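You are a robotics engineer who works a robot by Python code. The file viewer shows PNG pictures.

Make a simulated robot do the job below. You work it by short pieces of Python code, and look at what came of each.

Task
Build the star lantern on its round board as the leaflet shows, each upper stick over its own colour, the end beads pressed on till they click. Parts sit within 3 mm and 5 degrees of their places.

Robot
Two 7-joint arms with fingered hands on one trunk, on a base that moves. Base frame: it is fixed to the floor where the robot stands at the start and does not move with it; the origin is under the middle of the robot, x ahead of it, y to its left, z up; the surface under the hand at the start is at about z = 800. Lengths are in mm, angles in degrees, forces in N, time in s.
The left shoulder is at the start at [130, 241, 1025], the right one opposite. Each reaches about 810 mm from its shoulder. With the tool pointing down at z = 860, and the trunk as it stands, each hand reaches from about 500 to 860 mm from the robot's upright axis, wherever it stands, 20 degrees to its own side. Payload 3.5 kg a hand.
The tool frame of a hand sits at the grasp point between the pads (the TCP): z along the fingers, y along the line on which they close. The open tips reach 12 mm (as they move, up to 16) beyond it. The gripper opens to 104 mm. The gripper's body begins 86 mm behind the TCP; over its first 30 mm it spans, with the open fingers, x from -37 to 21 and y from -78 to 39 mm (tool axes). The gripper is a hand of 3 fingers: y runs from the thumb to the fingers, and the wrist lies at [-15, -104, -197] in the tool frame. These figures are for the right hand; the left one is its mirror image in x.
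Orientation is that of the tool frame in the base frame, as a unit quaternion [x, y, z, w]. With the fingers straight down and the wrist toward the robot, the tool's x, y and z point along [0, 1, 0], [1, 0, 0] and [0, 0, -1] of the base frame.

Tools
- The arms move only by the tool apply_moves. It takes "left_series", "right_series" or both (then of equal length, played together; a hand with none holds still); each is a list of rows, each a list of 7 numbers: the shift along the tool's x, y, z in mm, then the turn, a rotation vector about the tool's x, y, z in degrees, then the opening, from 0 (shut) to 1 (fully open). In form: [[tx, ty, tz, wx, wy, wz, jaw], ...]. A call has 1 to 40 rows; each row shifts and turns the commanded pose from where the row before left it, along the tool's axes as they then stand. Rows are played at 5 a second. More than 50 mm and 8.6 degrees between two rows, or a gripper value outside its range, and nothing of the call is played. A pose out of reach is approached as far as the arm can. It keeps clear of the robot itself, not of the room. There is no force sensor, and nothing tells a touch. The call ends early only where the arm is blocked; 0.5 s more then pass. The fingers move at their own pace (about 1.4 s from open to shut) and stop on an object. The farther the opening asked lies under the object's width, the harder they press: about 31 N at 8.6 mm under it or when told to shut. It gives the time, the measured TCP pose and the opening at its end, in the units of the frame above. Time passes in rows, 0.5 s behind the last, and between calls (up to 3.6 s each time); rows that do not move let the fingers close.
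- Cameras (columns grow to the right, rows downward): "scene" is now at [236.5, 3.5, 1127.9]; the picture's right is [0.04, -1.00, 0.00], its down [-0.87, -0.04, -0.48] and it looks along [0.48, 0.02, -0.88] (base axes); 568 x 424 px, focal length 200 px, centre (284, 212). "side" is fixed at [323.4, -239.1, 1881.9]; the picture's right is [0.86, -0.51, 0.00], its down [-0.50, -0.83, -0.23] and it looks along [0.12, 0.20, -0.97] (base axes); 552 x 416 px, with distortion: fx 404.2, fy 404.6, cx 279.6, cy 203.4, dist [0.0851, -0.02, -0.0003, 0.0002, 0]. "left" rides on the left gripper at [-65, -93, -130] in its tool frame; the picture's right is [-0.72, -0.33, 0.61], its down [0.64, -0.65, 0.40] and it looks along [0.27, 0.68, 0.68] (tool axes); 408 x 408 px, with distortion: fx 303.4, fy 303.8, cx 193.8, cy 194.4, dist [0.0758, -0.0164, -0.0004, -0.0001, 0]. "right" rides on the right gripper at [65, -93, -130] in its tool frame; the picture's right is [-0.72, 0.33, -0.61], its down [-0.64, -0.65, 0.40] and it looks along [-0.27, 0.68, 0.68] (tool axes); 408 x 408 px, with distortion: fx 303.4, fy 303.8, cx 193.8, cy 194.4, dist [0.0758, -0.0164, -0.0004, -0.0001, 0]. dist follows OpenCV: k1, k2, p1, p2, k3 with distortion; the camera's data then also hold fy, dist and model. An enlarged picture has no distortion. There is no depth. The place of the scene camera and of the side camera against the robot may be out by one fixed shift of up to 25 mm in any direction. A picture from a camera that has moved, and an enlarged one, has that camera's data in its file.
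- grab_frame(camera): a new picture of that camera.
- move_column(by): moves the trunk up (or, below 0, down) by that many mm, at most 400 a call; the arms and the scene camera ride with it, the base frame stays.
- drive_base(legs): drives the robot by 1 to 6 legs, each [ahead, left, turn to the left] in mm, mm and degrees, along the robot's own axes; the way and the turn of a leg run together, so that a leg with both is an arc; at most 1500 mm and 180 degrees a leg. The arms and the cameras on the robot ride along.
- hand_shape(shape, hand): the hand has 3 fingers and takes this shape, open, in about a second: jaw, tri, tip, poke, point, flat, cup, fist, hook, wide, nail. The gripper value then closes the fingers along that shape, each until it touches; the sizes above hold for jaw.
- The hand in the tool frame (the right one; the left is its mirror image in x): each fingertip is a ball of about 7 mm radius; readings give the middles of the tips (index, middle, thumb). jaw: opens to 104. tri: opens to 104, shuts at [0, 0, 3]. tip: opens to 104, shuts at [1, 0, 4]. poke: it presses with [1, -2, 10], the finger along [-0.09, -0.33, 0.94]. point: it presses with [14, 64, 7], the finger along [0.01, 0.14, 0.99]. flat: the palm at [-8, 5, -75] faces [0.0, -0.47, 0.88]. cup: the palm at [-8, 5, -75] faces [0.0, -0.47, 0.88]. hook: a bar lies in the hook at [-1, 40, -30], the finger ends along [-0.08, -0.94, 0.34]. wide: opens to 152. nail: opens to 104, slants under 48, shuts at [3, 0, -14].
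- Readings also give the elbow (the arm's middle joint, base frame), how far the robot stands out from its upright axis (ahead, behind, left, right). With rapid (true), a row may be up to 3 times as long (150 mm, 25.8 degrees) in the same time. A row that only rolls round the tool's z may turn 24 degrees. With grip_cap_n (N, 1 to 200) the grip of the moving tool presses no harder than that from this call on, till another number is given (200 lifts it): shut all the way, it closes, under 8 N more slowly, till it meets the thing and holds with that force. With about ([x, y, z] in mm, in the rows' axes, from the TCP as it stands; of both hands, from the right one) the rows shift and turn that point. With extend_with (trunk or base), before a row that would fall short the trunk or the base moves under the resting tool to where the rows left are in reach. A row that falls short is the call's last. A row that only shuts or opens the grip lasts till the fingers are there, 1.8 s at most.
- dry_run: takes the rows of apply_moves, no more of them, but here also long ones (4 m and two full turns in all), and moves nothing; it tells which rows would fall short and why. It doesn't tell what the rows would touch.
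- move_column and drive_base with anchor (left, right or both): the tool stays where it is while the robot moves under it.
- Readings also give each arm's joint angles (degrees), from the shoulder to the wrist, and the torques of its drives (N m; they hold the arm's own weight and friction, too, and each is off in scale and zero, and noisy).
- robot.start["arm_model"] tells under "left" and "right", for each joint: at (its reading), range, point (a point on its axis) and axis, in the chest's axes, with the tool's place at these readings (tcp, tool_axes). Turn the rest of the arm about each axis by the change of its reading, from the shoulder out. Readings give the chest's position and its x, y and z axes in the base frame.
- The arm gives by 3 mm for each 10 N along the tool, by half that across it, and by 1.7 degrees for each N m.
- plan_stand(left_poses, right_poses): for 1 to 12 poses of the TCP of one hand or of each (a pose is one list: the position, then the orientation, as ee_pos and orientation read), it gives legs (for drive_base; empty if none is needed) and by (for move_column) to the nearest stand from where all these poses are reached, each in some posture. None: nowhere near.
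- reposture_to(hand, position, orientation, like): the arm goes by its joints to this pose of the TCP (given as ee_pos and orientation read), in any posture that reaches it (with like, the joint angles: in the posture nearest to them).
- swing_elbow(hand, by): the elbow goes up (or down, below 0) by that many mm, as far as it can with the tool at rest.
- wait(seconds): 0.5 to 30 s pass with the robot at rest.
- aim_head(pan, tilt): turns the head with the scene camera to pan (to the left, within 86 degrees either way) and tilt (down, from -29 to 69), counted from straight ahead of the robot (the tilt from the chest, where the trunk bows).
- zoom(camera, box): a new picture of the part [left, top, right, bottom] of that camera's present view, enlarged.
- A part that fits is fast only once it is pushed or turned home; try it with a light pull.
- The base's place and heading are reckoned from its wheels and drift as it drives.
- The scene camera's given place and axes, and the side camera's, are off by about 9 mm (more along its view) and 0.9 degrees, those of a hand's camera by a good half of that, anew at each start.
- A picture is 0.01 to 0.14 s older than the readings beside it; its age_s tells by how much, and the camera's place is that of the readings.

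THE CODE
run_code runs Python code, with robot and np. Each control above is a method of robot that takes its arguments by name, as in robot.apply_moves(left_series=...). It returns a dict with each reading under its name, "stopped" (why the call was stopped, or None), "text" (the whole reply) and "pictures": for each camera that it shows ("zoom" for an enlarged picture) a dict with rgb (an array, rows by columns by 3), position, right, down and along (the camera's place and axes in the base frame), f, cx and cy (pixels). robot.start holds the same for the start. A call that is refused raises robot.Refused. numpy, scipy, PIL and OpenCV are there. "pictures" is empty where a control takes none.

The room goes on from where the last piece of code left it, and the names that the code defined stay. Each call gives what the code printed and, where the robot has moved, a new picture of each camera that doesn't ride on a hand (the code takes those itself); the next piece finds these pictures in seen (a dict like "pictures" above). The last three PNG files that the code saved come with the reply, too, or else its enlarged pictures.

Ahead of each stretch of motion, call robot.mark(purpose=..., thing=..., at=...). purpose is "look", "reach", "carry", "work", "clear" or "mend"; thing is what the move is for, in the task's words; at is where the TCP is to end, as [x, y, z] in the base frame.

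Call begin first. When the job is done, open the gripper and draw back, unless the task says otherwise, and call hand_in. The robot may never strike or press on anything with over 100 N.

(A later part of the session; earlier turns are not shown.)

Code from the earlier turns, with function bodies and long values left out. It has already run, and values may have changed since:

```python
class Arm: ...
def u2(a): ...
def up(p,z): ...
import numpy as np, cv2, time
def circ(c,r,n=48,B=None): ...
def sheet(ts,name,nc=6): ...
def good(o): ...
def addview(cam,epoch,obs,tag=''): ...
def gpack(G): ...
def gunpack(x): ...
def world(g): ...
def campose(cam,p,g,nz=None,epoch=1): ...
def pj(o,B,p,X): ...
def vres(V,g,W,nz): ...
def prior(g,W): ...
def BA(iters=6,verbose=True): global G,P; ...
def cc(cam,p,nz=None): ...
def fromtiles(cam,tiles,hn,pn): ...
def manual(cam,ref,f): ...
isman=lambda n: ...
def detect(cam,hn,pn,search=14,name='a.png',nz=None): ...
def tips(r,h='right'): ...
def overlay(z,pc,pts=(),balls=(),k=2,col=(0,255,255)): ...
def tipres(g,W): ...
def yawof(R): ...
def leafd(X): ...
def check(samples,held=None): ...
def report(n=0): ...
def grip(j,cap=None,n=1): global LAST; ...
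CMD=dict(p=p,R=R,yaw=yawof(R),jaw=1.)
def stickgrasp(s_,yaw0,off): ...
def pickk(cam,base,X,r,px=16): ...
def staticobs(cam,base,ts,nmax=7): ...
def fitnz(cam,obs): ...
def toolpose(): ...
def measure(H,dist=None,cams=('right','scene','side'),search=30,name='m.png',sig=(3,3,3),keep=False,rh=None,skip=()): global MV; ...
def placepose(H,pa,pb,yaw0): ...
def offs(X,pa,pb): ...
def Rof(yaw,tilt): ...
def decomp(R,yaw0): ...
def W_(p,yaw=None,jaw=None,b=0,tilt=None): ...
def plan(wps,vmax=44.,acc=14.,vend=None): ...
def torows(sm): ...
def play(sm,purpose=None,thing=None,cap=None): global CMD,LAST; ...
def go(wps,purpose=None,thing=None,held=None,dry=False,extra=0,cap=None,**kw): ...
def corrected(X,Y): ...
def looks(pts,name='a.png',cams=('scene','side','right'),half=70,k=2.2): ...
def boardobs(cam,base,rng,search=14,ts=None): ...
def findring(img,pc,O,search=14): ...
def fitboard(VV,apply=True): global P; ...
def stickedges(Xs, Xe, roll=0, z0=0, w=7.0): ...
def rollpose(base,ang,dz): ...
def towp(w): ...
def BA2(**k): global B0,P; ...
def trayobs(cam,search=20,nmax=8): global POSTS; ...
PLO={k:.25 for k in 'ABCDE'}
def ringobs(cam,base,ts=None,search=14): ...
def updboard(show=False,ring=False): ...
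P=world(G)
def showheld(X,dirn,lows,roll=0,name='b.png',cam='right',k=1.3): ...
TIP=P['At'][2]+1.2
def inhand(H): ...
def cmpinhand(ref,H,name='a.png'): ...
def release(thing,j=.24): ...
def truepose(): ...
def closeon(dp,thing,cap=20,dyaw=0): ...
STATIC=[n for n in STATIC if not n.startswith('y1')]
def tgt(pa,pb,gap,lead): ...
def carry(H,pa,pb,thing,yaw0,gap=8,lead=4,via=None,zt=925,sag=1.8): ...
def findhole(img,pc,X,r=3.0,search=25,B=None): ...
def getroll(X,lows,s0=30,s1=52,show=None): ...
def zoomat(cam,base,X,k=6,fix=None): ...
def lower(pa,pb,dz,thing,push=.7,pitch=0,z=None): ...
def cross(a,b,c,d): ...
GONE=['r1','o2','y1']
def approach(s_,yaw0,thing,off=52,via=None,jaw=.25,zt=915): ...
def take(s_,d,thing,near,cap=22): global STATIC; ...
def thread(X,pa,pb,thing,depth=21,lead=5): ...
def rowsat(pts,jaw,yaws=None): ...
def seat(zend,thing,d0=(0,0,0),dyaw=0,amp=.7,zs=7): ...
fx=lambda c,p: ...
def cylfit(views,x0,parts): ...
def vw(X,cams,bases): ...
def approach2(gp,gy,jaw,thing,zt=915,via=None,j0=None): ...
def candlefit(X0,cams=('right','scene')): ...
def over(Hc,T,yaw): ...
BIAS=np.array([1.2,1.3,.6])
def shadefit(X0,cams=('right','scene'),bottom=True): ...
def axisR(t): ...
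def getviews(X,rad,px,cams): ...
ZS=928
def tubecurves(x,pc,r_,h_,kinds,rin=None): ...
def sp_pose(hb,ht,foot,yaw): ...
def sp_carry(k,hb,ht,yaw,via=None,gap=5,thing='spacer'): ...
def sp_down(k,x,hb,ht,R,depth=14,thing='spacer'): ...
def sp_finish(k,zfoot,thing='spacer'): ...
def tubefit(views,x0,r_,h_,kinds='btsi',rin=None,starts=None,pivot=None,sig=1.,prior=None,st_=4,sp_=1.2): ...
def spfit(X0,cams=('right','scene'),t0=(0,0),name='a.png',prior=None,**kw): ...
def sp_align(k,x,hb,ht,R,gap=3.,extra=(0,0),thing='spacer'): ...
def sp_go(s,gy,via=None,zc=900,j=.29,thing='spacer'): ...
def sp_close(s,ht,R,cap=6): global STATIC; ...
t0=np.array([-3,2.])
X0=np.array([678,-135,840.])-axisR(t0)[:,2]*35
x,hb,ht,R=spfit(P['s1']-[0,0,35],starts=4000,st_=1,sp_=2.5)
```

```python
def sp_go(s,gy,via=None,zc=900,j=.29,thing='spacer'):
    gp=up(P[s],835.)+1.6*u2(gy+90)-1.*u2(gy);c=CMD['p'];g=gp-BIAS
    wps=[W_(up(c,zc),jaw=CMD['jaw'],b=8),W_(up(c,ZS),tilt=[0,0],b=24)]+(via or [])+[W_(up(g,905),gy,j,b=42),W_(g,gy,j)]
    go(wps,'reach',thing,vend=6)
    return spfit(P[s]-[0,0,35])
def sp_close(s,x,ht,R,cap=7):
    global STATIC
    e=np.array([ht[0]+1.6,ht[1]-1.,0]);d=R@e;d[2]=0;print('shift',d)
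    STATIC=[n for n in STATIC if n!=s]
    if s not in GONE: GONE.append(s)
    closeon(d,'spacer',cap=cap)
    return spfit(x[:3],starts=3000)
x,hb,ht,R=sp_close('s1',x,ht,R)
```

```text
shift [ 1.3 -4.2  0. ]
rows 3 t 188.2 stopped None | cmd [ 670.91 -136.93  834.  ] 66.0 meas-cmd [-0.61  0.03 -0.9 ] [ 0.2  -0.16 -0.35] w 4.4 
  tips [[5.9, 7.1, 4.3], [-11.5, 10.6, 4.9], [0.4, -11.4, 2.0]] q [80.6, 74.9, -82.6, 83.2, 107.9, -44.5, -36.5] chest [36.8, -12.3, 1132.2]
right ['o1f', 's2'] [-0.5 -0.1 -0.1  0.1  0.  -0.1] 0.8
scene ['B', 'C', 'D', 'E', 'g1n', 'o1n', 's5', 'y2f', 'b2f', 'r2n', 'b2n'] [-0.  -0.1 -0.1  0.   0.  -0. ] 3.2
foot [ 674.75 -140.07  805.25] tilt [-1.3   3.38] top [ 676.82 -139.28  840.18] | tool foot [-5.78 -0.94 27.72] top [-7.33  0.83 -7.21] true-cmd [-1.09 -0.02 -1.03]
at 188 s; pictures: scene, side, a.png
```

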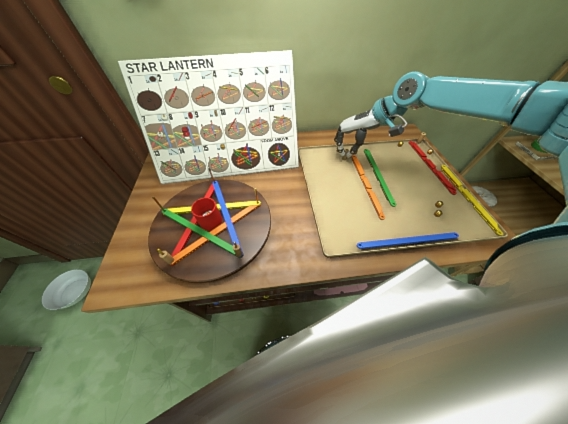

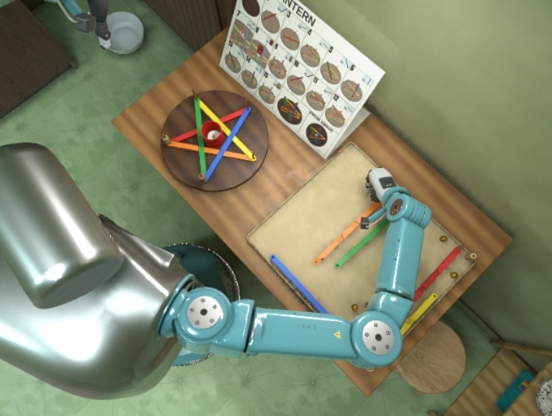

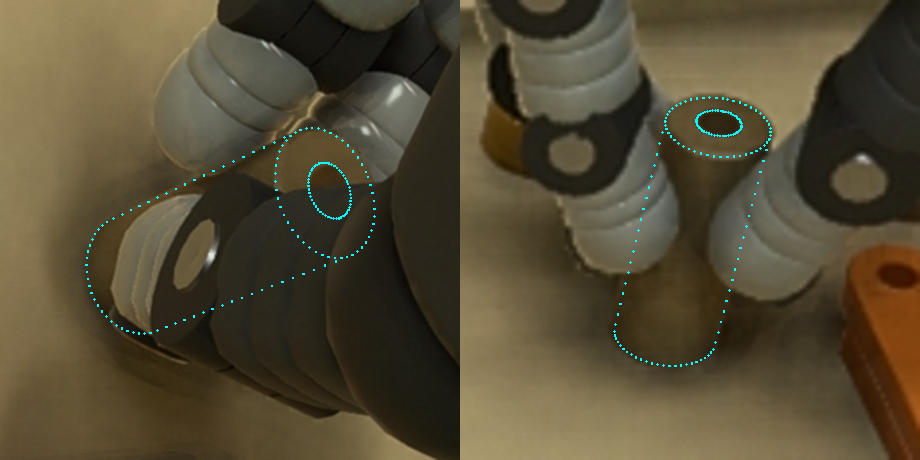

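```python
hbE=np.array([-3.,-2.,27.8]);htE=np.array([-6.,0.,-7.])
def sp_carry(k,hb,ht,yaw,via=None,gap=5,thing='spacer',bias=(2.2,1.1,.2)):
    T,t=sp_pose(hb,ht,up(P[k+'t'],TIP+gap),yaw);T=T-np.array(bias);c=CMD['p']
    wps=[W_(up(c,ZS+6),b=45)]+(via or [])+[W_(up(T,ZS+10),yaw,tilt=t,b=16),W_(T,yaw,tilt=t)]
    go(wps,'carry',thing,vend=5)
    p,R=toolpose()
    return spfit(p+R@hb,starts=5000,st_=4,sp_=1.5)
x,hb,ht,R=sp_carry('D',hbE,htE,85.,via=[W_([545,10,ZS+10],b=120)])
print('off',x[:3]-P['Dt'])
```

```text
rows 21 t 192.8 stopped None | cmd [398.79 342.37 913.71] 85.0 meas-cmd [ 1.61  0.83 -0.01] [ 0.52  0.35 -0.25] w 2.4 
  tips [[5.6, 4.1, 4.0], [-11.5, 10.6, 4.9], [-0.5, -10.3, 2.9]] q [95.2, 6.1, -86.2, 80.8, 62.5, -56.4, 26.1] chest [37.5, -11.2, 1130.8]
right ['D'] [ 0.9 -0.8  0.  -0.  -0.   0. ] 0.2
scene ['B', 'C', 'D', 'E', 'b2f', 'o1n', 'o1f', 'g1n', 'b2n'] [ 0.1  0.  -0.2  0.   0.  -0. ] 2.0
foot [409.73 344.07 884.97] tilt [ 0.54 -4.56] top [406.95 343.74 919.86] | tool foot [-5.89  0.54 29.39] top [-5.93  2.24 -5.57] true-cmd [ 2.55  0.02 -0.01]
off [3.4 1.5 4.8]
at 193 s; pictures: scene, side, a.png
```

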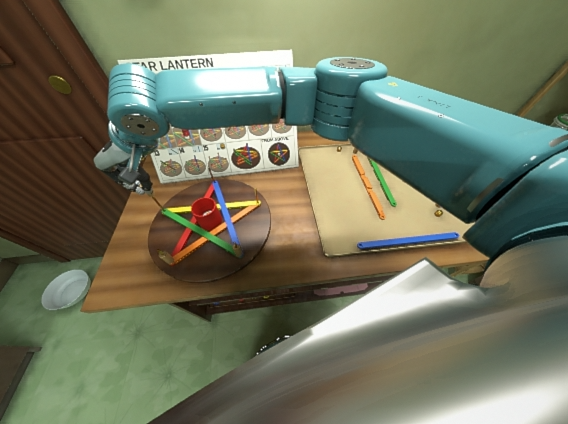

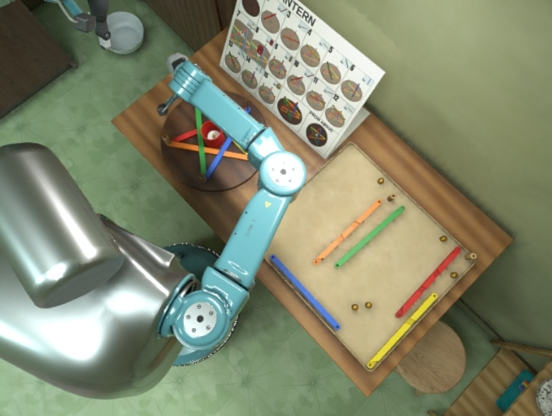

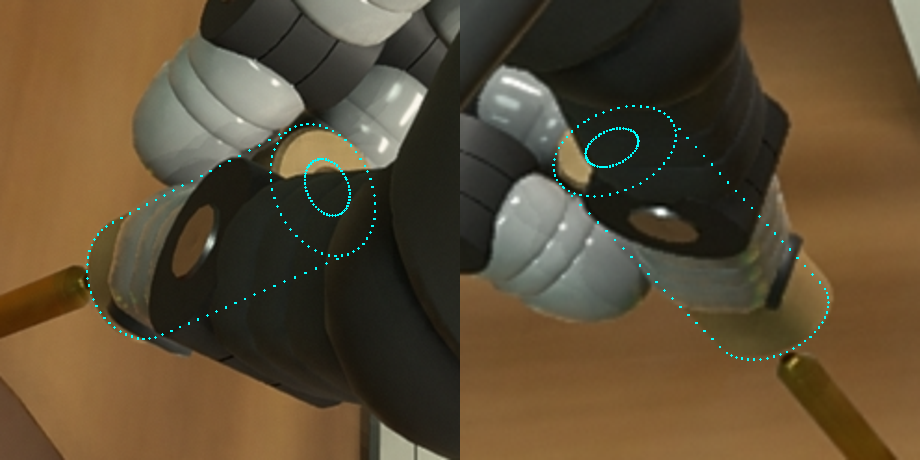

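```python
def zprior(zf,w=1.5):
    p,R=toolpose()
    return lambda x:w*(((x[:3]-p)@R)[2]-zf)**2
x,hb,ht,R=spfit(x[:3],cams=('right','scene','left'),t0=x[3:],starts=4000,st_=3,sp_=1.2,prior=zprior(27.9))
print('off',x[:3]-P['Dt'])
```

```text
right ['D'] [ 1.  -0.8  0.   0.   0.   0. ] 0.4
scene ['A', 'B', 'C', 'D', 'E', 'b2f', 'o1n', 'o1f', 'g1n', 'b2n'] [ 0.1  0.  -0.2  0.   0.  -0. ] 1.9
left [] [0. 0. 0. 0. 0. 0.] 0
foot [408.9  343.08 886.74] tilt [ 2.3  -5.83] top [405.35 341.68 921.53] | tool foot [-5.26 -0.37 27.5 ] top [-4.61  0.2  -7.49] true-cmd [ 2.6  -0.01 -0.01]
off [2.6 0.5 6.5]
at 193 s; pictures: a.png
```

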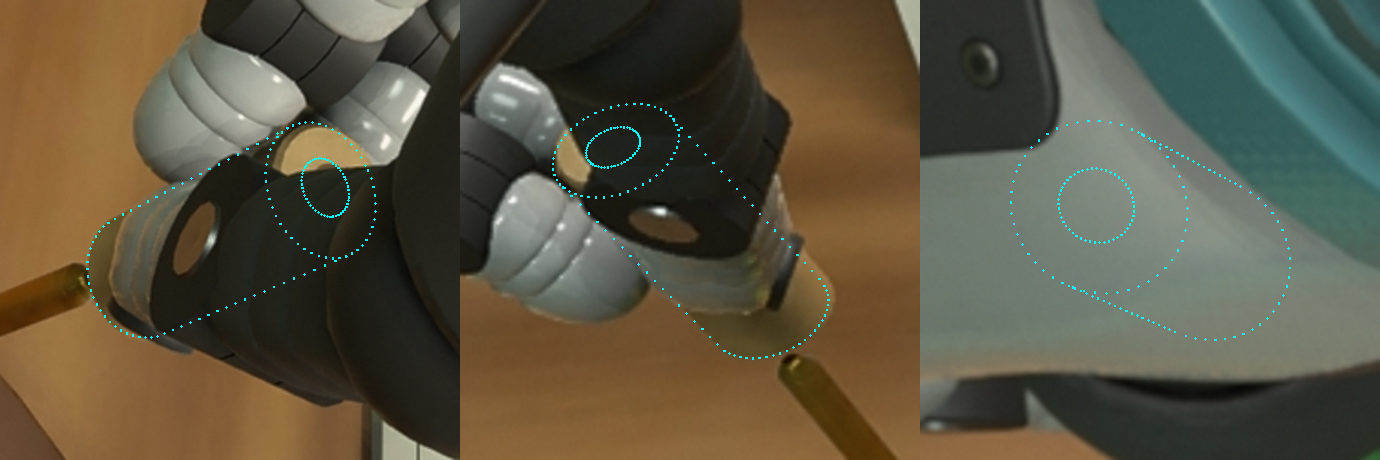

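```python
def sp_align(k,x,hb,ht,R,gap=2.5,extra=(0,0),thing='spacer',zf=27.9):
    p=x[:3]-R@hb;dt=-x[3:5]
    e=up(P[k+'t'],TIP+gap)-(p+axisR(dt)@R@hb)+np.r_[extra,0]
    print('corr',e,dt)
    go([W_(CMD['p']+e,tilt=CMD['tilt']+dt)],'carry',thing,acc=5,vmax=8)
    return spfit(up(P[k+'t'],TIP+gap),starts=3000,st_=2.5,prior=zprior(zf))
x[3:5]=[1.,-3.6];x[:3]+=[.2,.2,-.3]
x,hb,ht,R=sp_align('D',x,hb,ht,R)
print('off',x[:3]-P['Dt'])
```

```text
corr [-1.1 -0.2 -2.1] [-1.   3.6]
rows 4 t 193.9 stopped None | cmd [397.71 342.14 911.61] 85.0 meas-cmd [1.59 0.66 0.09] [ 0.26 -0.33 -0.39] w 2.4 
  tips [[5.6, 4.1, 4.0], [-11.5, 10.6, 4.9], [-0.5, -10.3, 2.9]] q [94.7, 5.6, -85.0, 78.1, 66.7, -56.8, 23.1] chest [37.5, -11.1, 1130.8]
right ['D'] [-0.9  0.7 -0.   0.1  0.1 -0. ] 0.5
scene ['A', 'B', 'C', 'D', 'E', 'b2f', 'o1n', 'o1f', 'g1n', 'b2n'] [ 0.1  0.1 -0.2  0.   0.  -0. ] 1.5
foot [406.58 342.23 883.82] tilt [ 0.72 -0.6 ] top [406.21 341.79 918.81] | tool foot [-7.45 -1.64 28.07] top [-8.14 -0.7  -6.91] true-cmd [0.7  1.38 0.09]
off [ 0.3 -0.4  3.6]
at 194 s; pictures: scene, side, a.png
```

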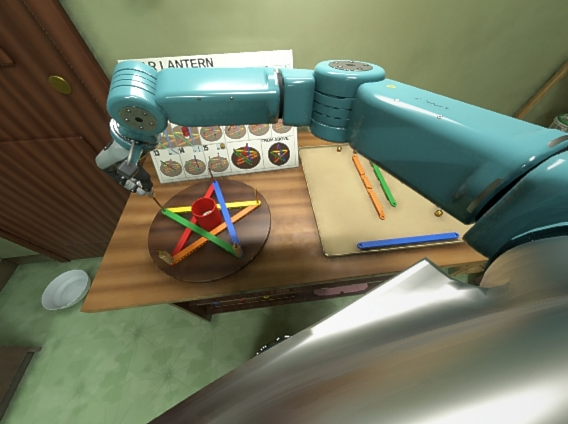

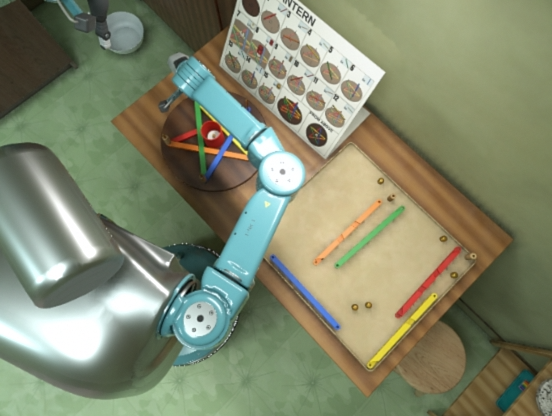

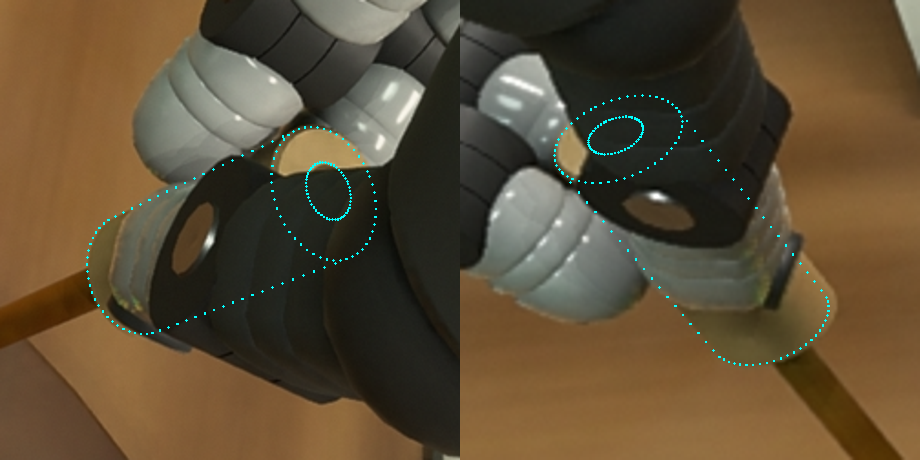

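```python
x[:2]+=[.5,-.2];x[3:5]=0
x,hb,ht,R=sp_down('D',x,hb,ht,R)
print('off',x[:3]-P['Dt'])
```

```text
corr [-0.8  0.6  0. ] [0. 0.]
rows 5 t 195.4 stopped None | cmd [396.94 342.69 895.2 ] 85.0 meas-cmd [1.86 1.81 0.3 ] [ 0.26 -0.33 -0.39] w 2.4 
  tips [[5.6, 4.1, 4.0], [-11.5, 10.6, 4.9], [-0.5, -10.3, 2.9]] q [93.1, 5.4, -85.7, 77.6, 65.2, -55.6, 23.3] chest [37.5, -11.2, 1130.8]
right [] [0. 0. 0. 0. 0. 0.] 0
scene ['A', 'B', 'C', 'D', 'E', 'b2f', 'o1n', 'g1n', 'b2n'] [ 0.1  0.1 -0.1  0.   0.  -0. ] 1.7
foot [403.49 340.85 870.51] tilt [ 1.32 -0.36] top [403.27 340.04 905.5 ] | tool foot [-4.26 -4.18 24.99] top [ -5.17  -3.62 -10.  ] true-cmd [1.86 1.81 0.3 ]
off [-2.8 -1.7 -9.7]
at 195 s; pictures: scene, side, a.png
```

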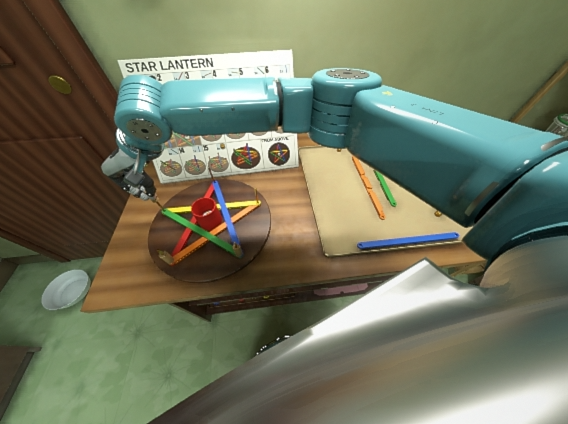

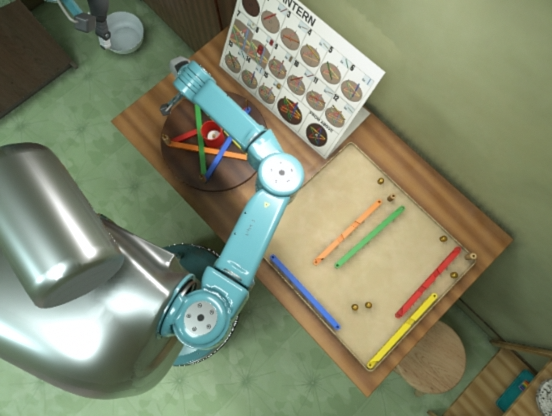

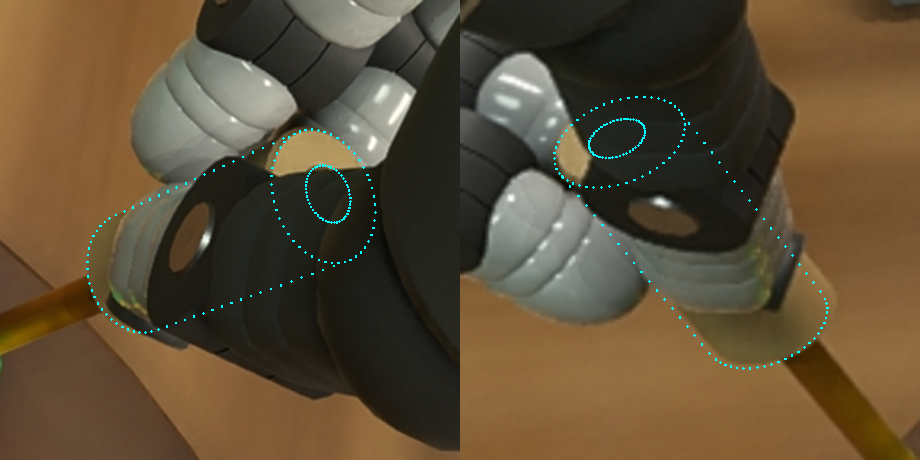

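```python
x,hb,ht,R=sp_finish('D',867.4)
```

```text
rows 6 t 196.9 stopped None | cmd [396.94 342.69 854.8 ] 85.0 meas-cmd [ 1.96  1.71 -0.8 ] [ 0.04 -0.21 -0.39] w 2.4 
  tips [[5.6, 4.1, 4.0], [-11.5, 10.6, 4.9], [-0.5, -10.3, 2.9]] q [89.4, 4.9, -88.6, 75.6, 62.3, -51.3, 23.6] chest [38.0, -11.1, 1132.6]
rows 1 t 198.3 stopped None | cmd [396.94 342.69 854.8 ] 85.0 meas-cmd [ 2.16  1.71 -0.5 ] [ 0.15 -0.21 -0.27] w 23.1 
  tips [[4.9, 19.0, 3.7], [-10.8, 19.8, 4.0], [0.4, -20.8, 3.3]] q [89.4, 4.9, -88.6, 75.6, 62.3, -51.3, 23.6] chest [38.0, -11.1, 1132.6]
right [] [0. 0. 0. 0. 0. 0.] 0
scene ['A', 'B', 'C', 'E', 'b2f', 'o1n', 'g1n', 'b2n'] [ 0.  -0.1 -0.1  0.   0.  -0. ] 1.9
foot [404.73 341.03 828.8 ] tilt [ 0.93 -0.09] top [404.68 340.46 863.8 ] | tool foot [-5.19 -3.79 25.53] top [-6.18 -3.06 -9.45] true-cmd [ 2.16  1.71 -0.5 ]
at 198 s; pictures: scene, side, a.png
```

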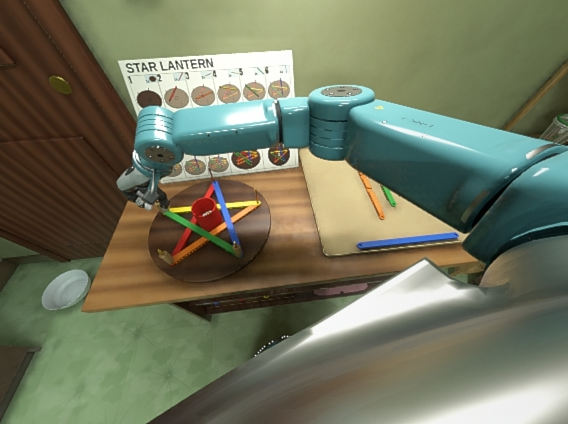

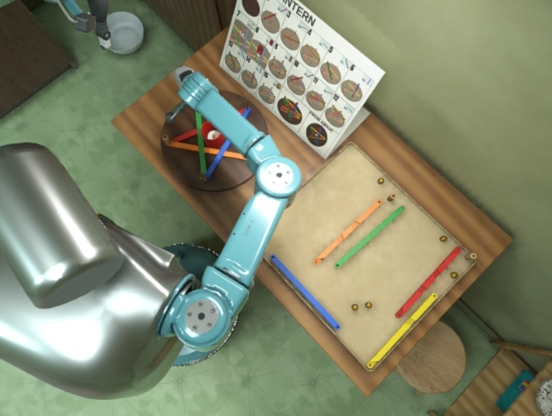

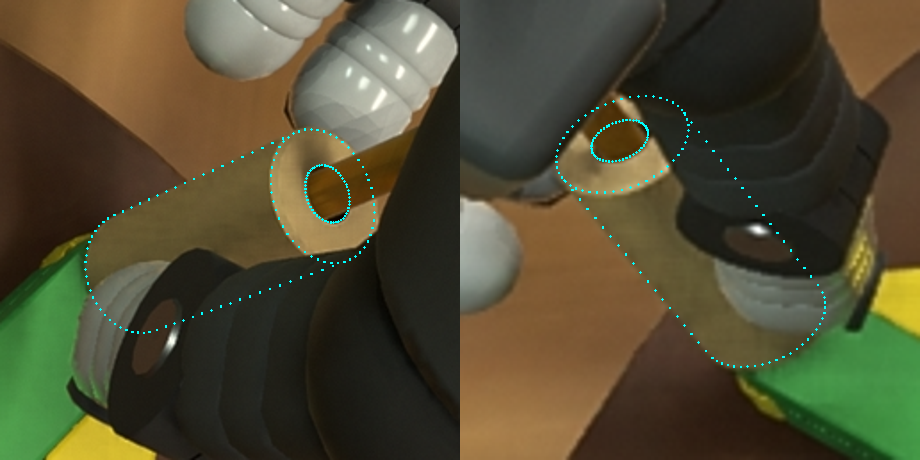

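```python
PLO['D']=.74
def sp_go(s,gy,via=None,zc=900,j=.29,thing='spacer'):
    gp=up(P[s],835.)+2.5*u2(gy+90)-1.*u2(gy);c=CMD['p'];g=gp-np.array([1.7,1.3,-.8])
    wps=[W_(up(c,zc),jaw=CMD['jaw'],b=8),W_(up(c,ZS),tilt=[0,0],b=24)]+(via or [])+[W_(up(g,905),gy,j,b=42),W_(g,gy,j)]
    go(wps,'reach',thing,vend=6)
    return spfit(P[s]-[0,0,35])
def sp_close(s,x,ht,R,cap=6):
    global STATIC
    e=np.array([ht[0]+2.5,ht[1]-1.,0]);d=R@e;d[2]=0;print('shift',d)
    if np.linalg.norm(d)<1.3: d*=0
    STATIC=[n for n in STATIC if n!=s]
    if s not in GONE: GONE.append(s)
    closeon(d,'spacer',cap=cap)
    return spfit(x[:3],starts=3000)
x,hb,ht,R=sp_go('s2',58.,via=[W_([545,10,ZS],b=120)])
```

```text
rows 22 t 203.0 stopped None | cmd [ 706.86 -179.51  835.8 ] 58.0 meas-cmd [ 2.34  1.11 -1.2 ] [ 0.05 -0.25 -0.05] w 27.8 
  tips [[6.5, 22.0, 3.5], [-10.3, 21.1, 4.5], [-0.2, -23.0, 3.3]] q [74.4, 74.1, -74.1, 73.7, 108.0, -46.6, -37.8] chest [36.6, -11.3, 1134.9]
right ['s2', 'o1f'] [ 0.2 -0.3 -0.2 -0.  -0.   0. ] 0.1
scene ['A', 'B', 'C', 'D', 'E', 's2', 'o1f', 'g1n', 's5', 'o1n', 'y2f', 'r2n'] [-0.1 -0.1 -0.1  0.   0.  -0. ] 2.7
foot [ 710.58 -178.72  804.61] tilt [-0.04  0.82] top [ 711.08 -178.7   839.6 ] | tool foot [-0.89  0.55 29.84] top [-1.42  0.95 -5.15] true-cmd [ 2.54  0.77 -1.36]
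at 203 s; pictures: scene, side, a.png
```

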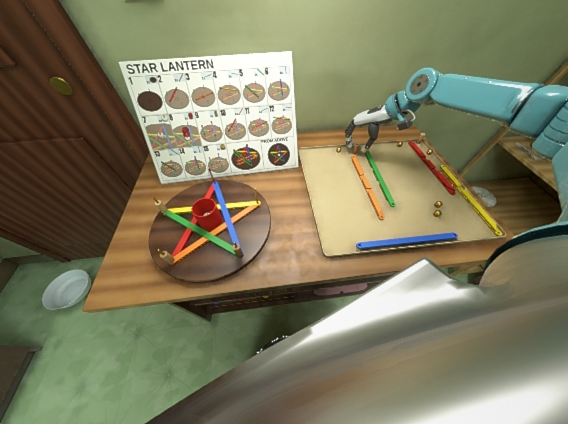

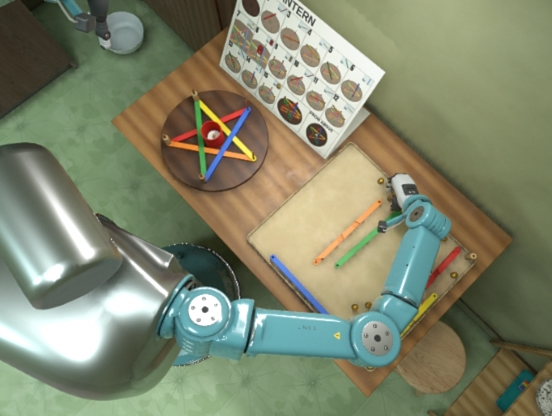

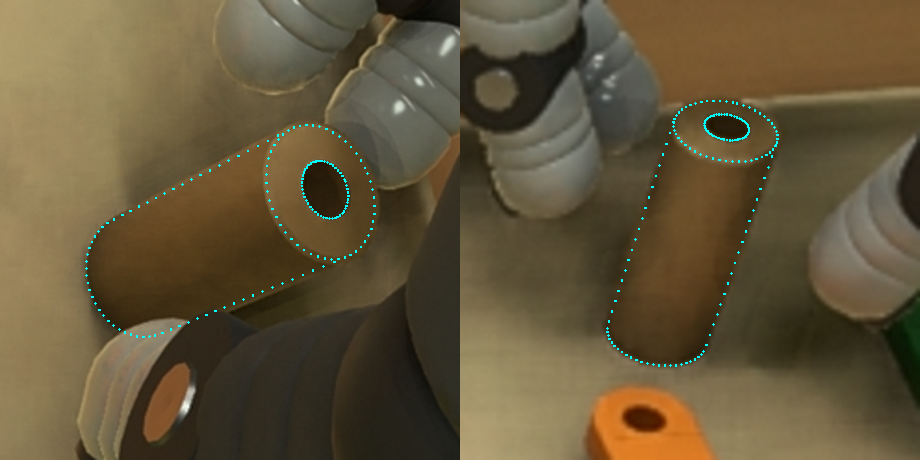

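```python
updboard()
x,hb,ht,R=sp_close('s2',x,ht,R)
T,t=sp_pose(hbE,htE,up(P['At'],TIP+5),78.)
go([W_(up(CMD['p'],ZS+6),b=45),W_([520,-20,ZS+10],b=120),W_(up(T,ZS+10),78,tilt=t,b=16),W_(T,78,tilt=t)],dry=True)
```

```text
[['B', 'C', 'D', 'E'], ['A', 'B', 'C', 'D', 'E', 's2', 'o1f', 'g1n', 's5', 'o1n', 'y2f', 'r2n', 'b2f']]
board shift [ 0.09  0.33 -0.08] sd [0.11 0.26 0.05] max 3.3 [array([ 0., -0., -0., -0., -0.,  0.]), array([-0.02,  0.18,  0.23,  0.02,  0.03, -0.02])]
shift [-0.9  0.5  0. ]
rows 2 t 205.0 stopped None | cmd [ 706.86 -179.51  835.8 ] 58.0 meas-cmd [ 2.04  1.01 -0.9 ] [ 0.05 -0.25 -0.05] w 4.3 
  tips [[6.2, 3.0, 2.2], [-11.8, 11.0, 4.2], [1.2, -9.2, 2.0]] q [74.4, 74.2, -74.1, 73.8, 107.9, -46.6, -37.7] chest [36.6, -11.3, 1134.9]
right ['o1f', 'g1f'] [ 0.2 -0.1 -0.3  0.  -0.   0. ] 0.2
scene ['A', 'B', 'C', 'D', 'E', 'o1f', 'g1n', 's5', 'o1n', 'y2f', 'r2n', 'b2f'] [-0.1 -0.   0.2  0.   0.  -0. ] 4.4
foot [ 710.93 -183.62  805.51] tilt [-6.4  -0.78] top [ 710.45 -179.72  840.29] | tool foot [-4.08 -3.37 29.12] top [-1.73 -0.21 -5.65] true-cmd [ 2.26  0.89 -1.17]
DRY 17 every row is in reach [ 60.2 213.9 146.7  82.2]
at 205 s; pictures: scene, side, a.png
```

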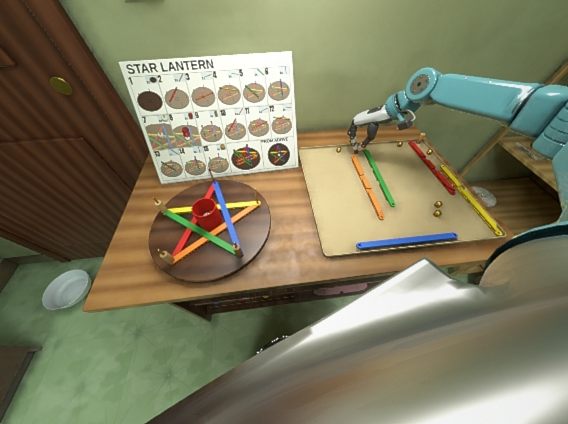

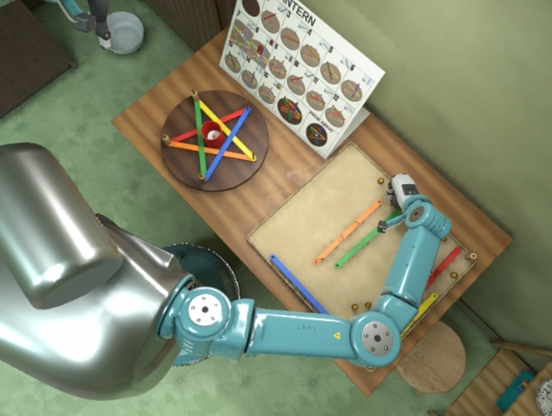

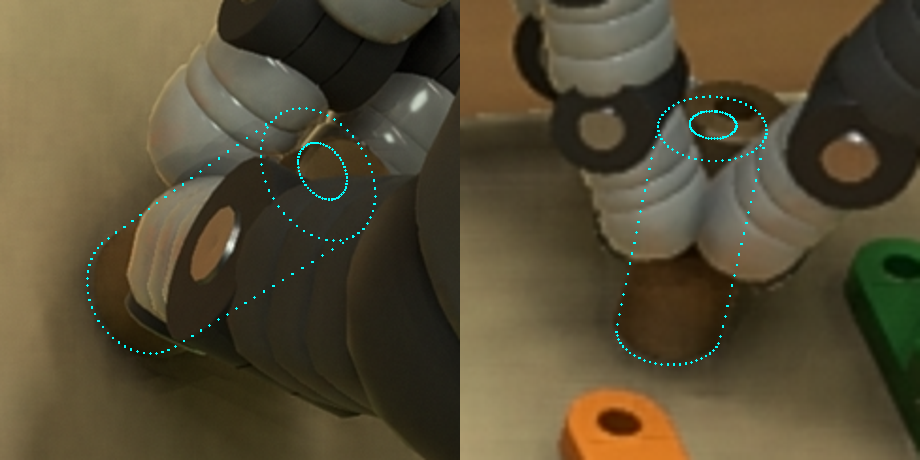

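```python
t0=np.array([0,8.]);X0=np.array([711,-183.5,805.3])
x,hb,ht,R=spfit(X0,t0=t0,starts=8000,st_=4,sp_=2,prior=lambda x:2*(x[2]-805.2)**2)
looks([P['s2']-[0,0,12]],name='b.png',half=100,k=2.3)
```

```text
right ['o1f', 'g1f'] [ 0.2 -0.1 -0.3  0.  -0.   0. ] 0.2
scene ['A', 'B', 'C', 'D', 'E', 'o1f', 'g1n', 's5', 'o1n', 'y2f', 'r2n', 'b2f'] [-0.   0.   0.1  0.   0.  -0. ] 4.4
foot [ 710.78 -183.69  805.89] tilt [-1.49  4.42] top [ 713.48 -182.78  840.78] | tool foot [-4.   -3.51 28.73] top [-5.92 -1.2  -6.14] true-cmd [ 2.26  0.89 -1.18]
at 205 s; pictures: a.png, b.png
```

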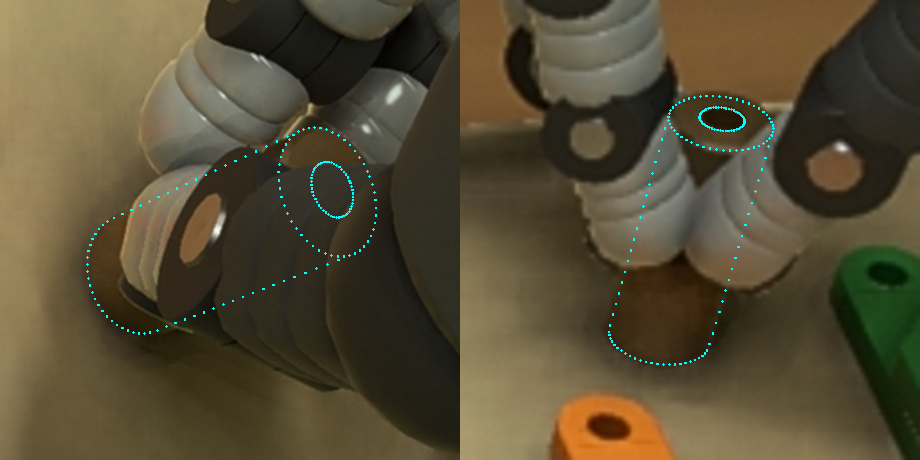

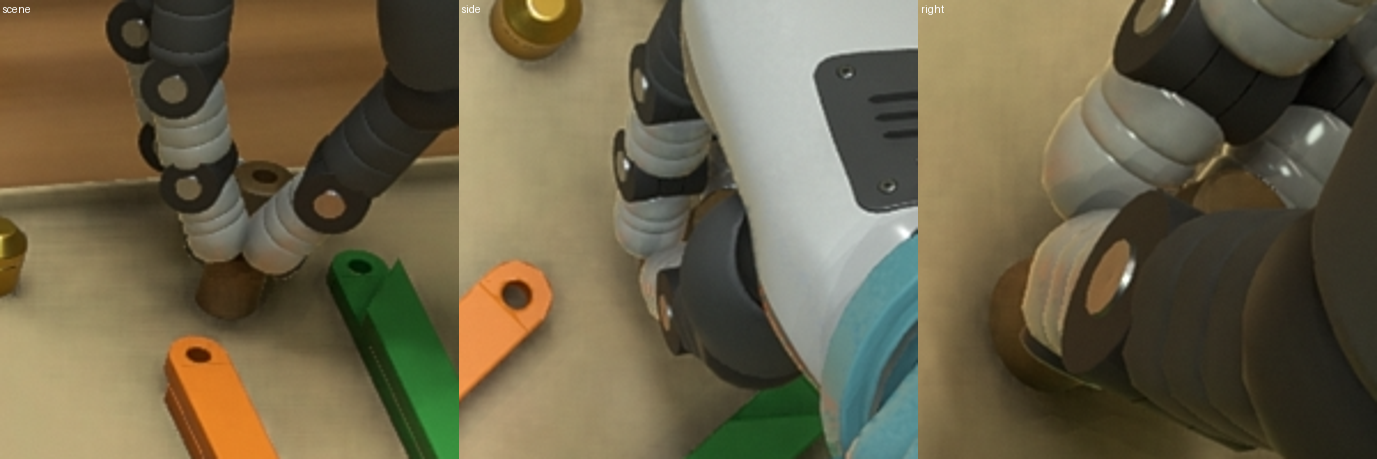

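```python
robot.mark(purpose='mend',thing='spacer',at=[float(v) for v in CMD['p']])
grip(.24)
x,hb,ht,R=spfit(np.array([711,-182,804.6]),starts=4000,st_=1,sp_=2.5)
```

```text
rows 1 t 206.5 stopped None | cmd [ 706.86 -179.51  835.8 ] 58.0 meas-cmd [ 2.04  1.11 -0.9 ] [ 0.05 -0.25 -0.05] w 26.3 
  tips [[7.5, 19.3, 3.8], [-11.2, 19.6, 3.8], [0.2, -20.9, 3.3]] q [74.4, 74.1, -74.1, 73.8, 107.9, -46.6, -37.7] chest [36.6, -11.3, 1134.9]
right ['o1f', 'g1f'] [ 0.2 -0.2 -0.3  0.  -0.   0. ] 0.2
scene ['A', 'B', 'C', 'D', 'E', 'o1f', 'g1n', 's5', 'o1n', 'y2f', 'r2n', 'b2f'] [-0.1  0.   0.2  0.   0.  -0. ] 4.0
foot [ 711.16 -181.73  804.72] tilt [0.54 0.63] top [ 711.54 -182.06  839.72] | tool foot [-3.29 -1.7  29.86] top [-3.91 -1.67 -5.14] true-cmd [ 2.27  0.95 -1.23]
at 206 s; pictures: scene, side, a.png
```

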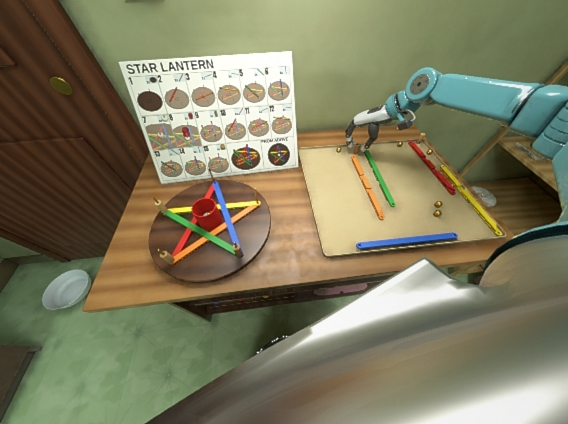

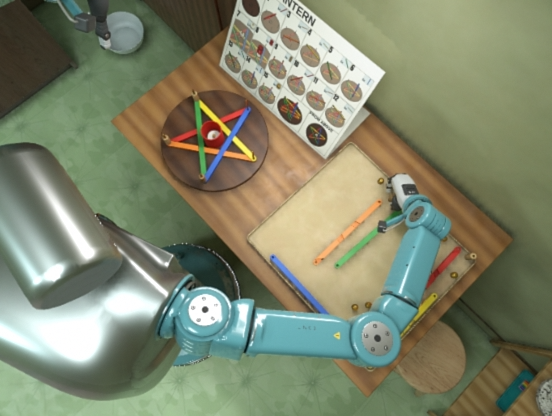

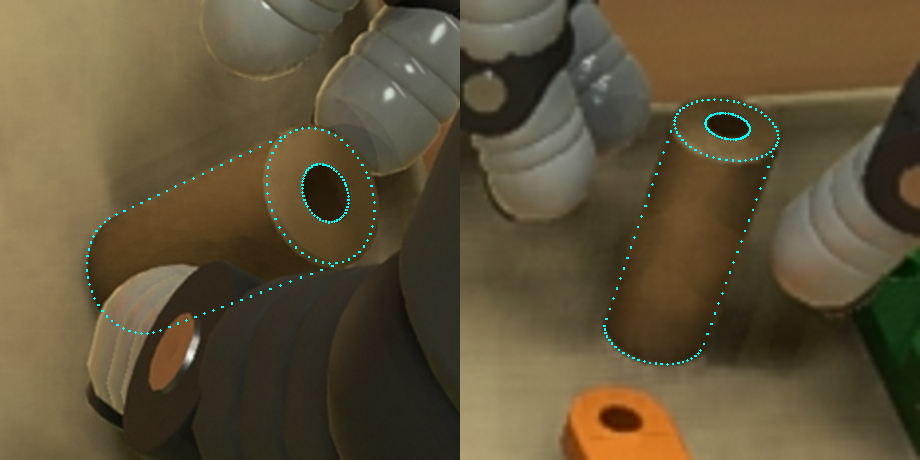

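```python
def closeto(dp,j,thing,cap,purpose='reach'):
    c=CMD['p']+dp;y=CMD['yaw'];t=CMD['tilt']
    sm=[np.r_[c,y,CMD['jaw'],t]] if np.linalg.norm(dp)>.5 else []
    return play(np.array(sm+[np.r_[c,y,j,t]]*2),purpose,thing,cap=cap)
def sp_close(s,x,ht,R,cap=9,j=.06):
    global STATIC
    e=np.array([ht[0]+2.5,ht[1]-.6,0]);d=R@e;d[2]=0;print('shift',d)
    if np.linalg.norm(d)<1.3: d*=0
    STATIC=[n for n in STATIC if n!=s]
    if s not in GONE: GONE.append(s)
    closeto(d,j,'spacer',cap)
    return spfit(x[:3],starts=6000,sp_=1.8,prior=lambda x:2*(x[2]-805.)**2)
x,hb,ht,R=sp_close('s2',x,ht,R)
```

```text
shift [-0.  -2.7  0. ]
rows 3 t 208.3 stopped None | cmd [ 706.86 -182.18  835.8 ] 58.0 meas-cmd [ 1.34  0.38 -1.1 ] [ 0.05 -0.25 -0.05] w 9.1 
  tips [[6.4, 7.7, 3.1], [-10.8, 10.2, 4.0], [-0.1, -11.1, 2.2]] q [74.2, 74.4, -74.0, 73.5, 108.4, -46.7, -38.3] chest [36.6, -11.3, 1134.9]
right ['o1f', 'g1f'] [ 0.5 -0.6 -0.6  0.   0.  -0. ] 0.3
scene ['B', 'C', 'D', 'E', 'o1f', 'g1n', 's5', 'o1n', 'y2f', 'r2n', 'b2f'] [-0.   0.1  0.2  0.   0.  -0. ] 4.4
foot [ 709.85 -183.27  805.11] tilt [0.02 3.64] top [ 712.07 -183.28  840.04] | tool foot [-1.31 -0.22 28.99] top [-3.3   1.06 -5.93] true-cmd [ 1.88 -0.24 -1.7 ]
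at 208 s; pictures: scene, side, a.png
```

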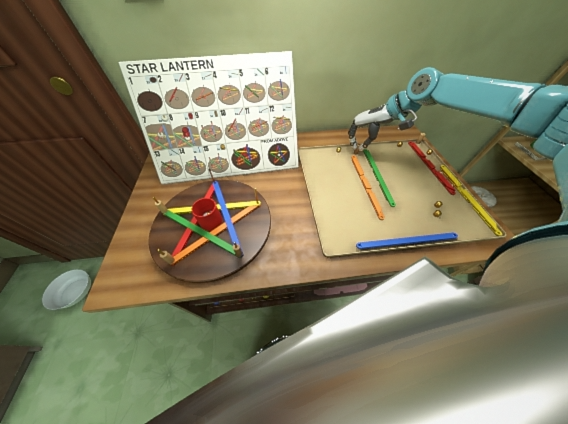

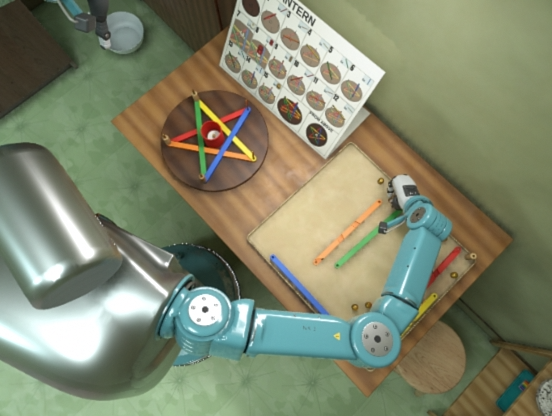

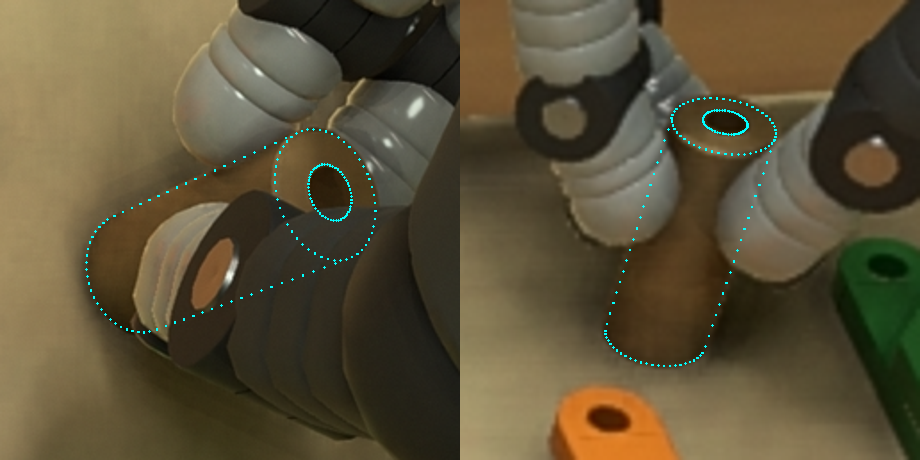

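```python
def sp_down(k,x,hb,ht,R,depth=14,thing='spacer',zf=28):
    p=x[:3]-R@hb
    dt=-x[3:5] if np.linalg.norm(x[3:5])>.8 else np.zeros(2)
    e=up(P[k+'t'],x[2])-(p+axisR(dt)@R@hb);e[2]=0
    c=CMD['p']+e;t=CMD['tilt']+dt;dz=x[2]-TIP
    print('corr',e,dt)
    pts=[c+[0,0,-min(1.5,dz/3)],c+[0,0,-max(dz-1.5,dz*.6)],c+[0,0,-dz-2],c+[0,0,-dz-7],c+[0,0,-dz-depth]]
    play(np.array([np.r_[q,CMD['yaw'],CMD['jaw'],t] for q in pts]),'carry',thing)
    return spfit(up(P[k+'t'],TIP-depth),prior=zprior(hb[2]))
def sp_carry(k,hb,ht,yaw,via=None,gap=5,thing='spacer',bias=(2.2,1.1,.2)):
    T,t=sp_pose(hb,ht,up(P[k+'t'],TIP+gap),yaw);T=T-np.array(bias);c=CMD['p']
    wps=[W_(up(c,ZS+6),b=45)]+(via or [])+[W_(up(T,ZS+10),yaw,tilt=t,b=16),W_(T,yaw,tilt=t)]
    go(wps,'carry',thing,vend=5)
    p,R=toolpose()
    return spfit(p+R@hb,starts=5000,st_=4,sp_=1.5,prior=zprior(hb[2]))
hb[2]=29.3
x,hb,ht,R=sp_carry('A',hb,ht,78.,via=[W_([520,-20,ZS+10],b=120)])
print('off',x[:3]-P['At'])
```

```text
rows 20 t 212.9 stopped None | cmd [509.33 241.98 915.37] 78.0 meas-cmd [2.87 1.22 0.33] [ 0.11  0.1  -0.06] w 6.8 
  tips [[5.7, 7.3, 5.2], [-10.8, 10.2, 4.4], [-0.4, -11.8, 2.9]] q [92.3, 25.9, -81.0, 87.4, 68.1, -57.6, 16.9] chest [37.8, -11.5, 1133.8]
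right ['A', 'D'] [ 0.8 -0.8  0.  -0.1 -0.1 -0. ] 0.5
scene ['B', 'C', 'D', 'E', 'b2f', 'o1n', 'g1n', 'b2n', 'r2n'] [ 0.1  0.1  0.   0.   0.  -0. ] 4.6
foot [516.12 241.46 885.93] tilt [ 1.53 -3.  ] top [514.29 240.53 920.87] | tool foot [-1.64 -1.39 29.87] top [-1.99 -1.39 -5.13] true-cmd [3.63 0.45 0.33]
off [ 1.5 -1.8  5.7]
at 213 s; pictures: scene, side, a.png
```

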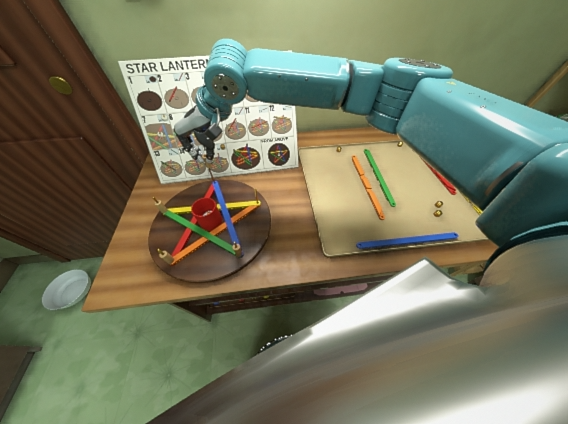

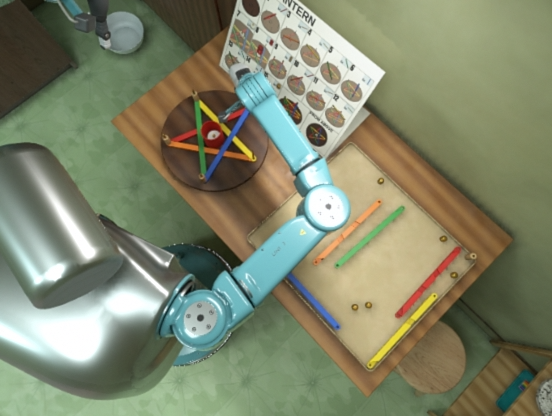

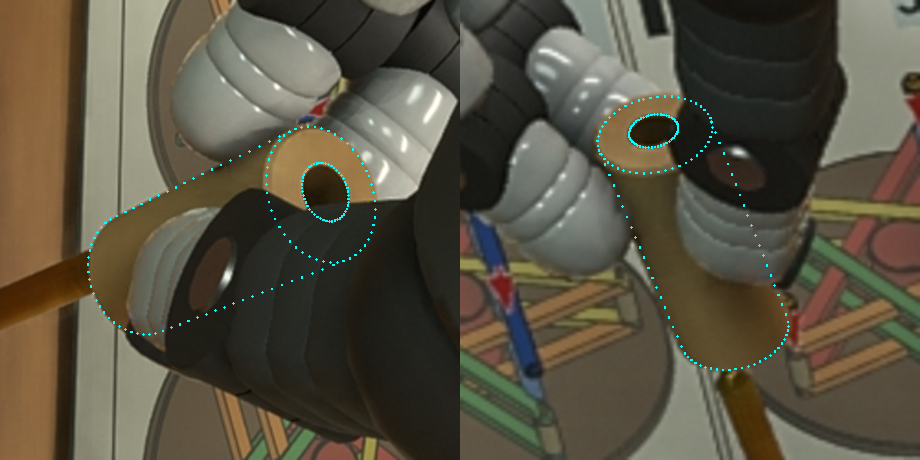

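```python
x,hb,ht,R=sp_down('A',x,hb,ht,R)
print('off',x[:3]-P['At'])
```

```text
corr [0.  2.6 0. ] [-1.5  3. ]
rows 5 t 214.4 stopped None | cmd [509.36 244.59 896.84] 78.0 meas-cmd [1.74 1.51 0.36] [ 0.08 -0.2   0.07] w 6.6 
  tips [[5.7, 7.3, 5.2], [-10.8, 10.2, 4.4], [-0.4, -11.8, 2.9]] q [90.6, 24.1, -80.9, 83.2, 70.7, -57.5, 14.2] chest [37.7, -11.5, 1133.8]
right ['D'] [ 1.   0.1  0.   0.  -0.  -0. ] 0.4
scene ['B', 'C', 'D', 'E', 'b2f', 'o1n', 'g1n', 'b2n'] [-0.   0.1  0.   0.   0.  -0. ] 4.7
foot [512.27 242.27 867.53] tilt [-1.83  3.48] top [514.4  243.39 902.45] | tool foot [-0.57 -3.84 29.68] top [-2.93 -2.25 -5.21] true-cmd [2.72 1.6  0.36]
off [ -2.3  -1.  -12.7]
at 214 s; pictures: scene, side, a.png
```

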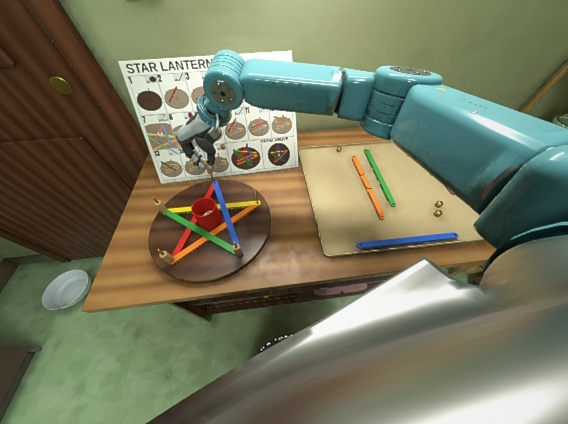

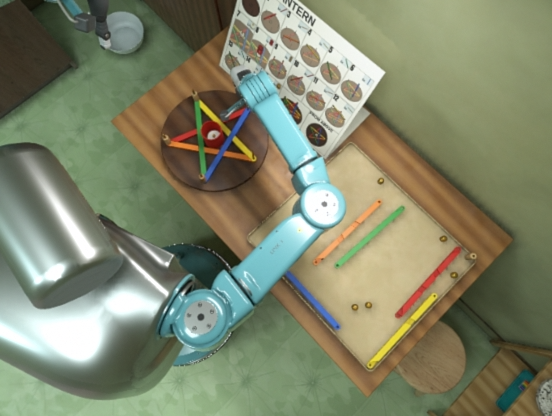

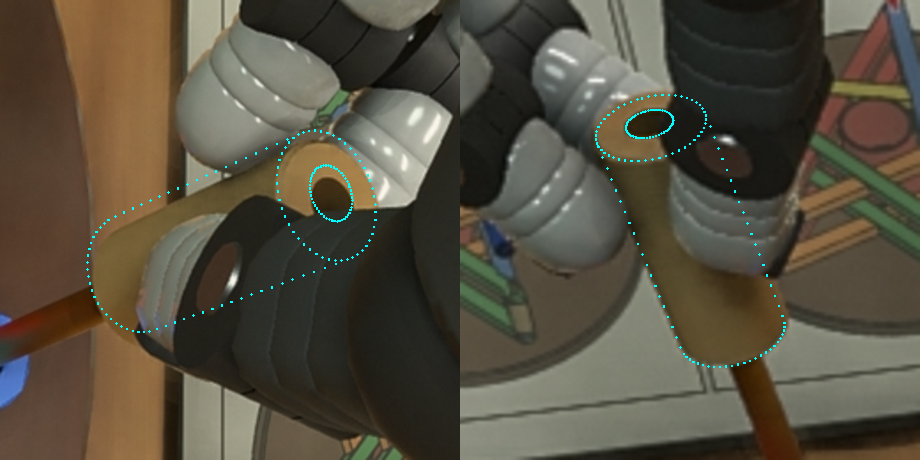

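```python
x,hb,ht,R=sp_finish('A',867.4)
```

```text
rows 6 t 216.2 stopped None | cmd [509.36 244.59 856.44] 78.0 meas-cmd [1.24 0.61 0.36] [ 0.08 -0.2   0.07] w 6.6 
  tips [[5.7, 7.3, 5.2], [-10.8, 10.2, 4.4], [-0.4, -11.8, 2.9]] q [87.6, 23.9, -83.6, 81.9, 68.3, -52.9, 14.4] chest [36.7, -11.9, 1132.7]
rows 1 t 217.4 stopped None | cmd [509.36 244.59 856.44] 78.0 meas-cmd [1.44 0.61 0.56] [ 0.08 -0.2   0.07] w 24.4 
  tips [[6.0, 18.9, 3.8], [-11.0, 19.6, 3.2], [-0.3, -19.8, 2.8]] q [87.6, 23.9, -83.6, 81.9, 68.3, -52.9, 14.3] chest [36.8, -12.0, 1132.7]
right ['D'] [-0.1 -0.  -0.   0.  -0.   0. ] 0.1
scene ['B', 'C', 'D', 'E', 'b2f', 'o1f', 'o1n', 'g1n', 'g1f', 'b2n'] [ 0.1  0.2  0.2  0.   0.  -0. ] 4.0
foot [514.78 243.3  825.38] tilt [0.66 0.57] top [515.13 242.9  860.37] | tool foot [-3.89 -1.07 31.68] top [-4.8  -1.34 -3.31] true-cmd [1.4  0.6  0.56]
at 217 s; pictures: scene, side, a.png
```

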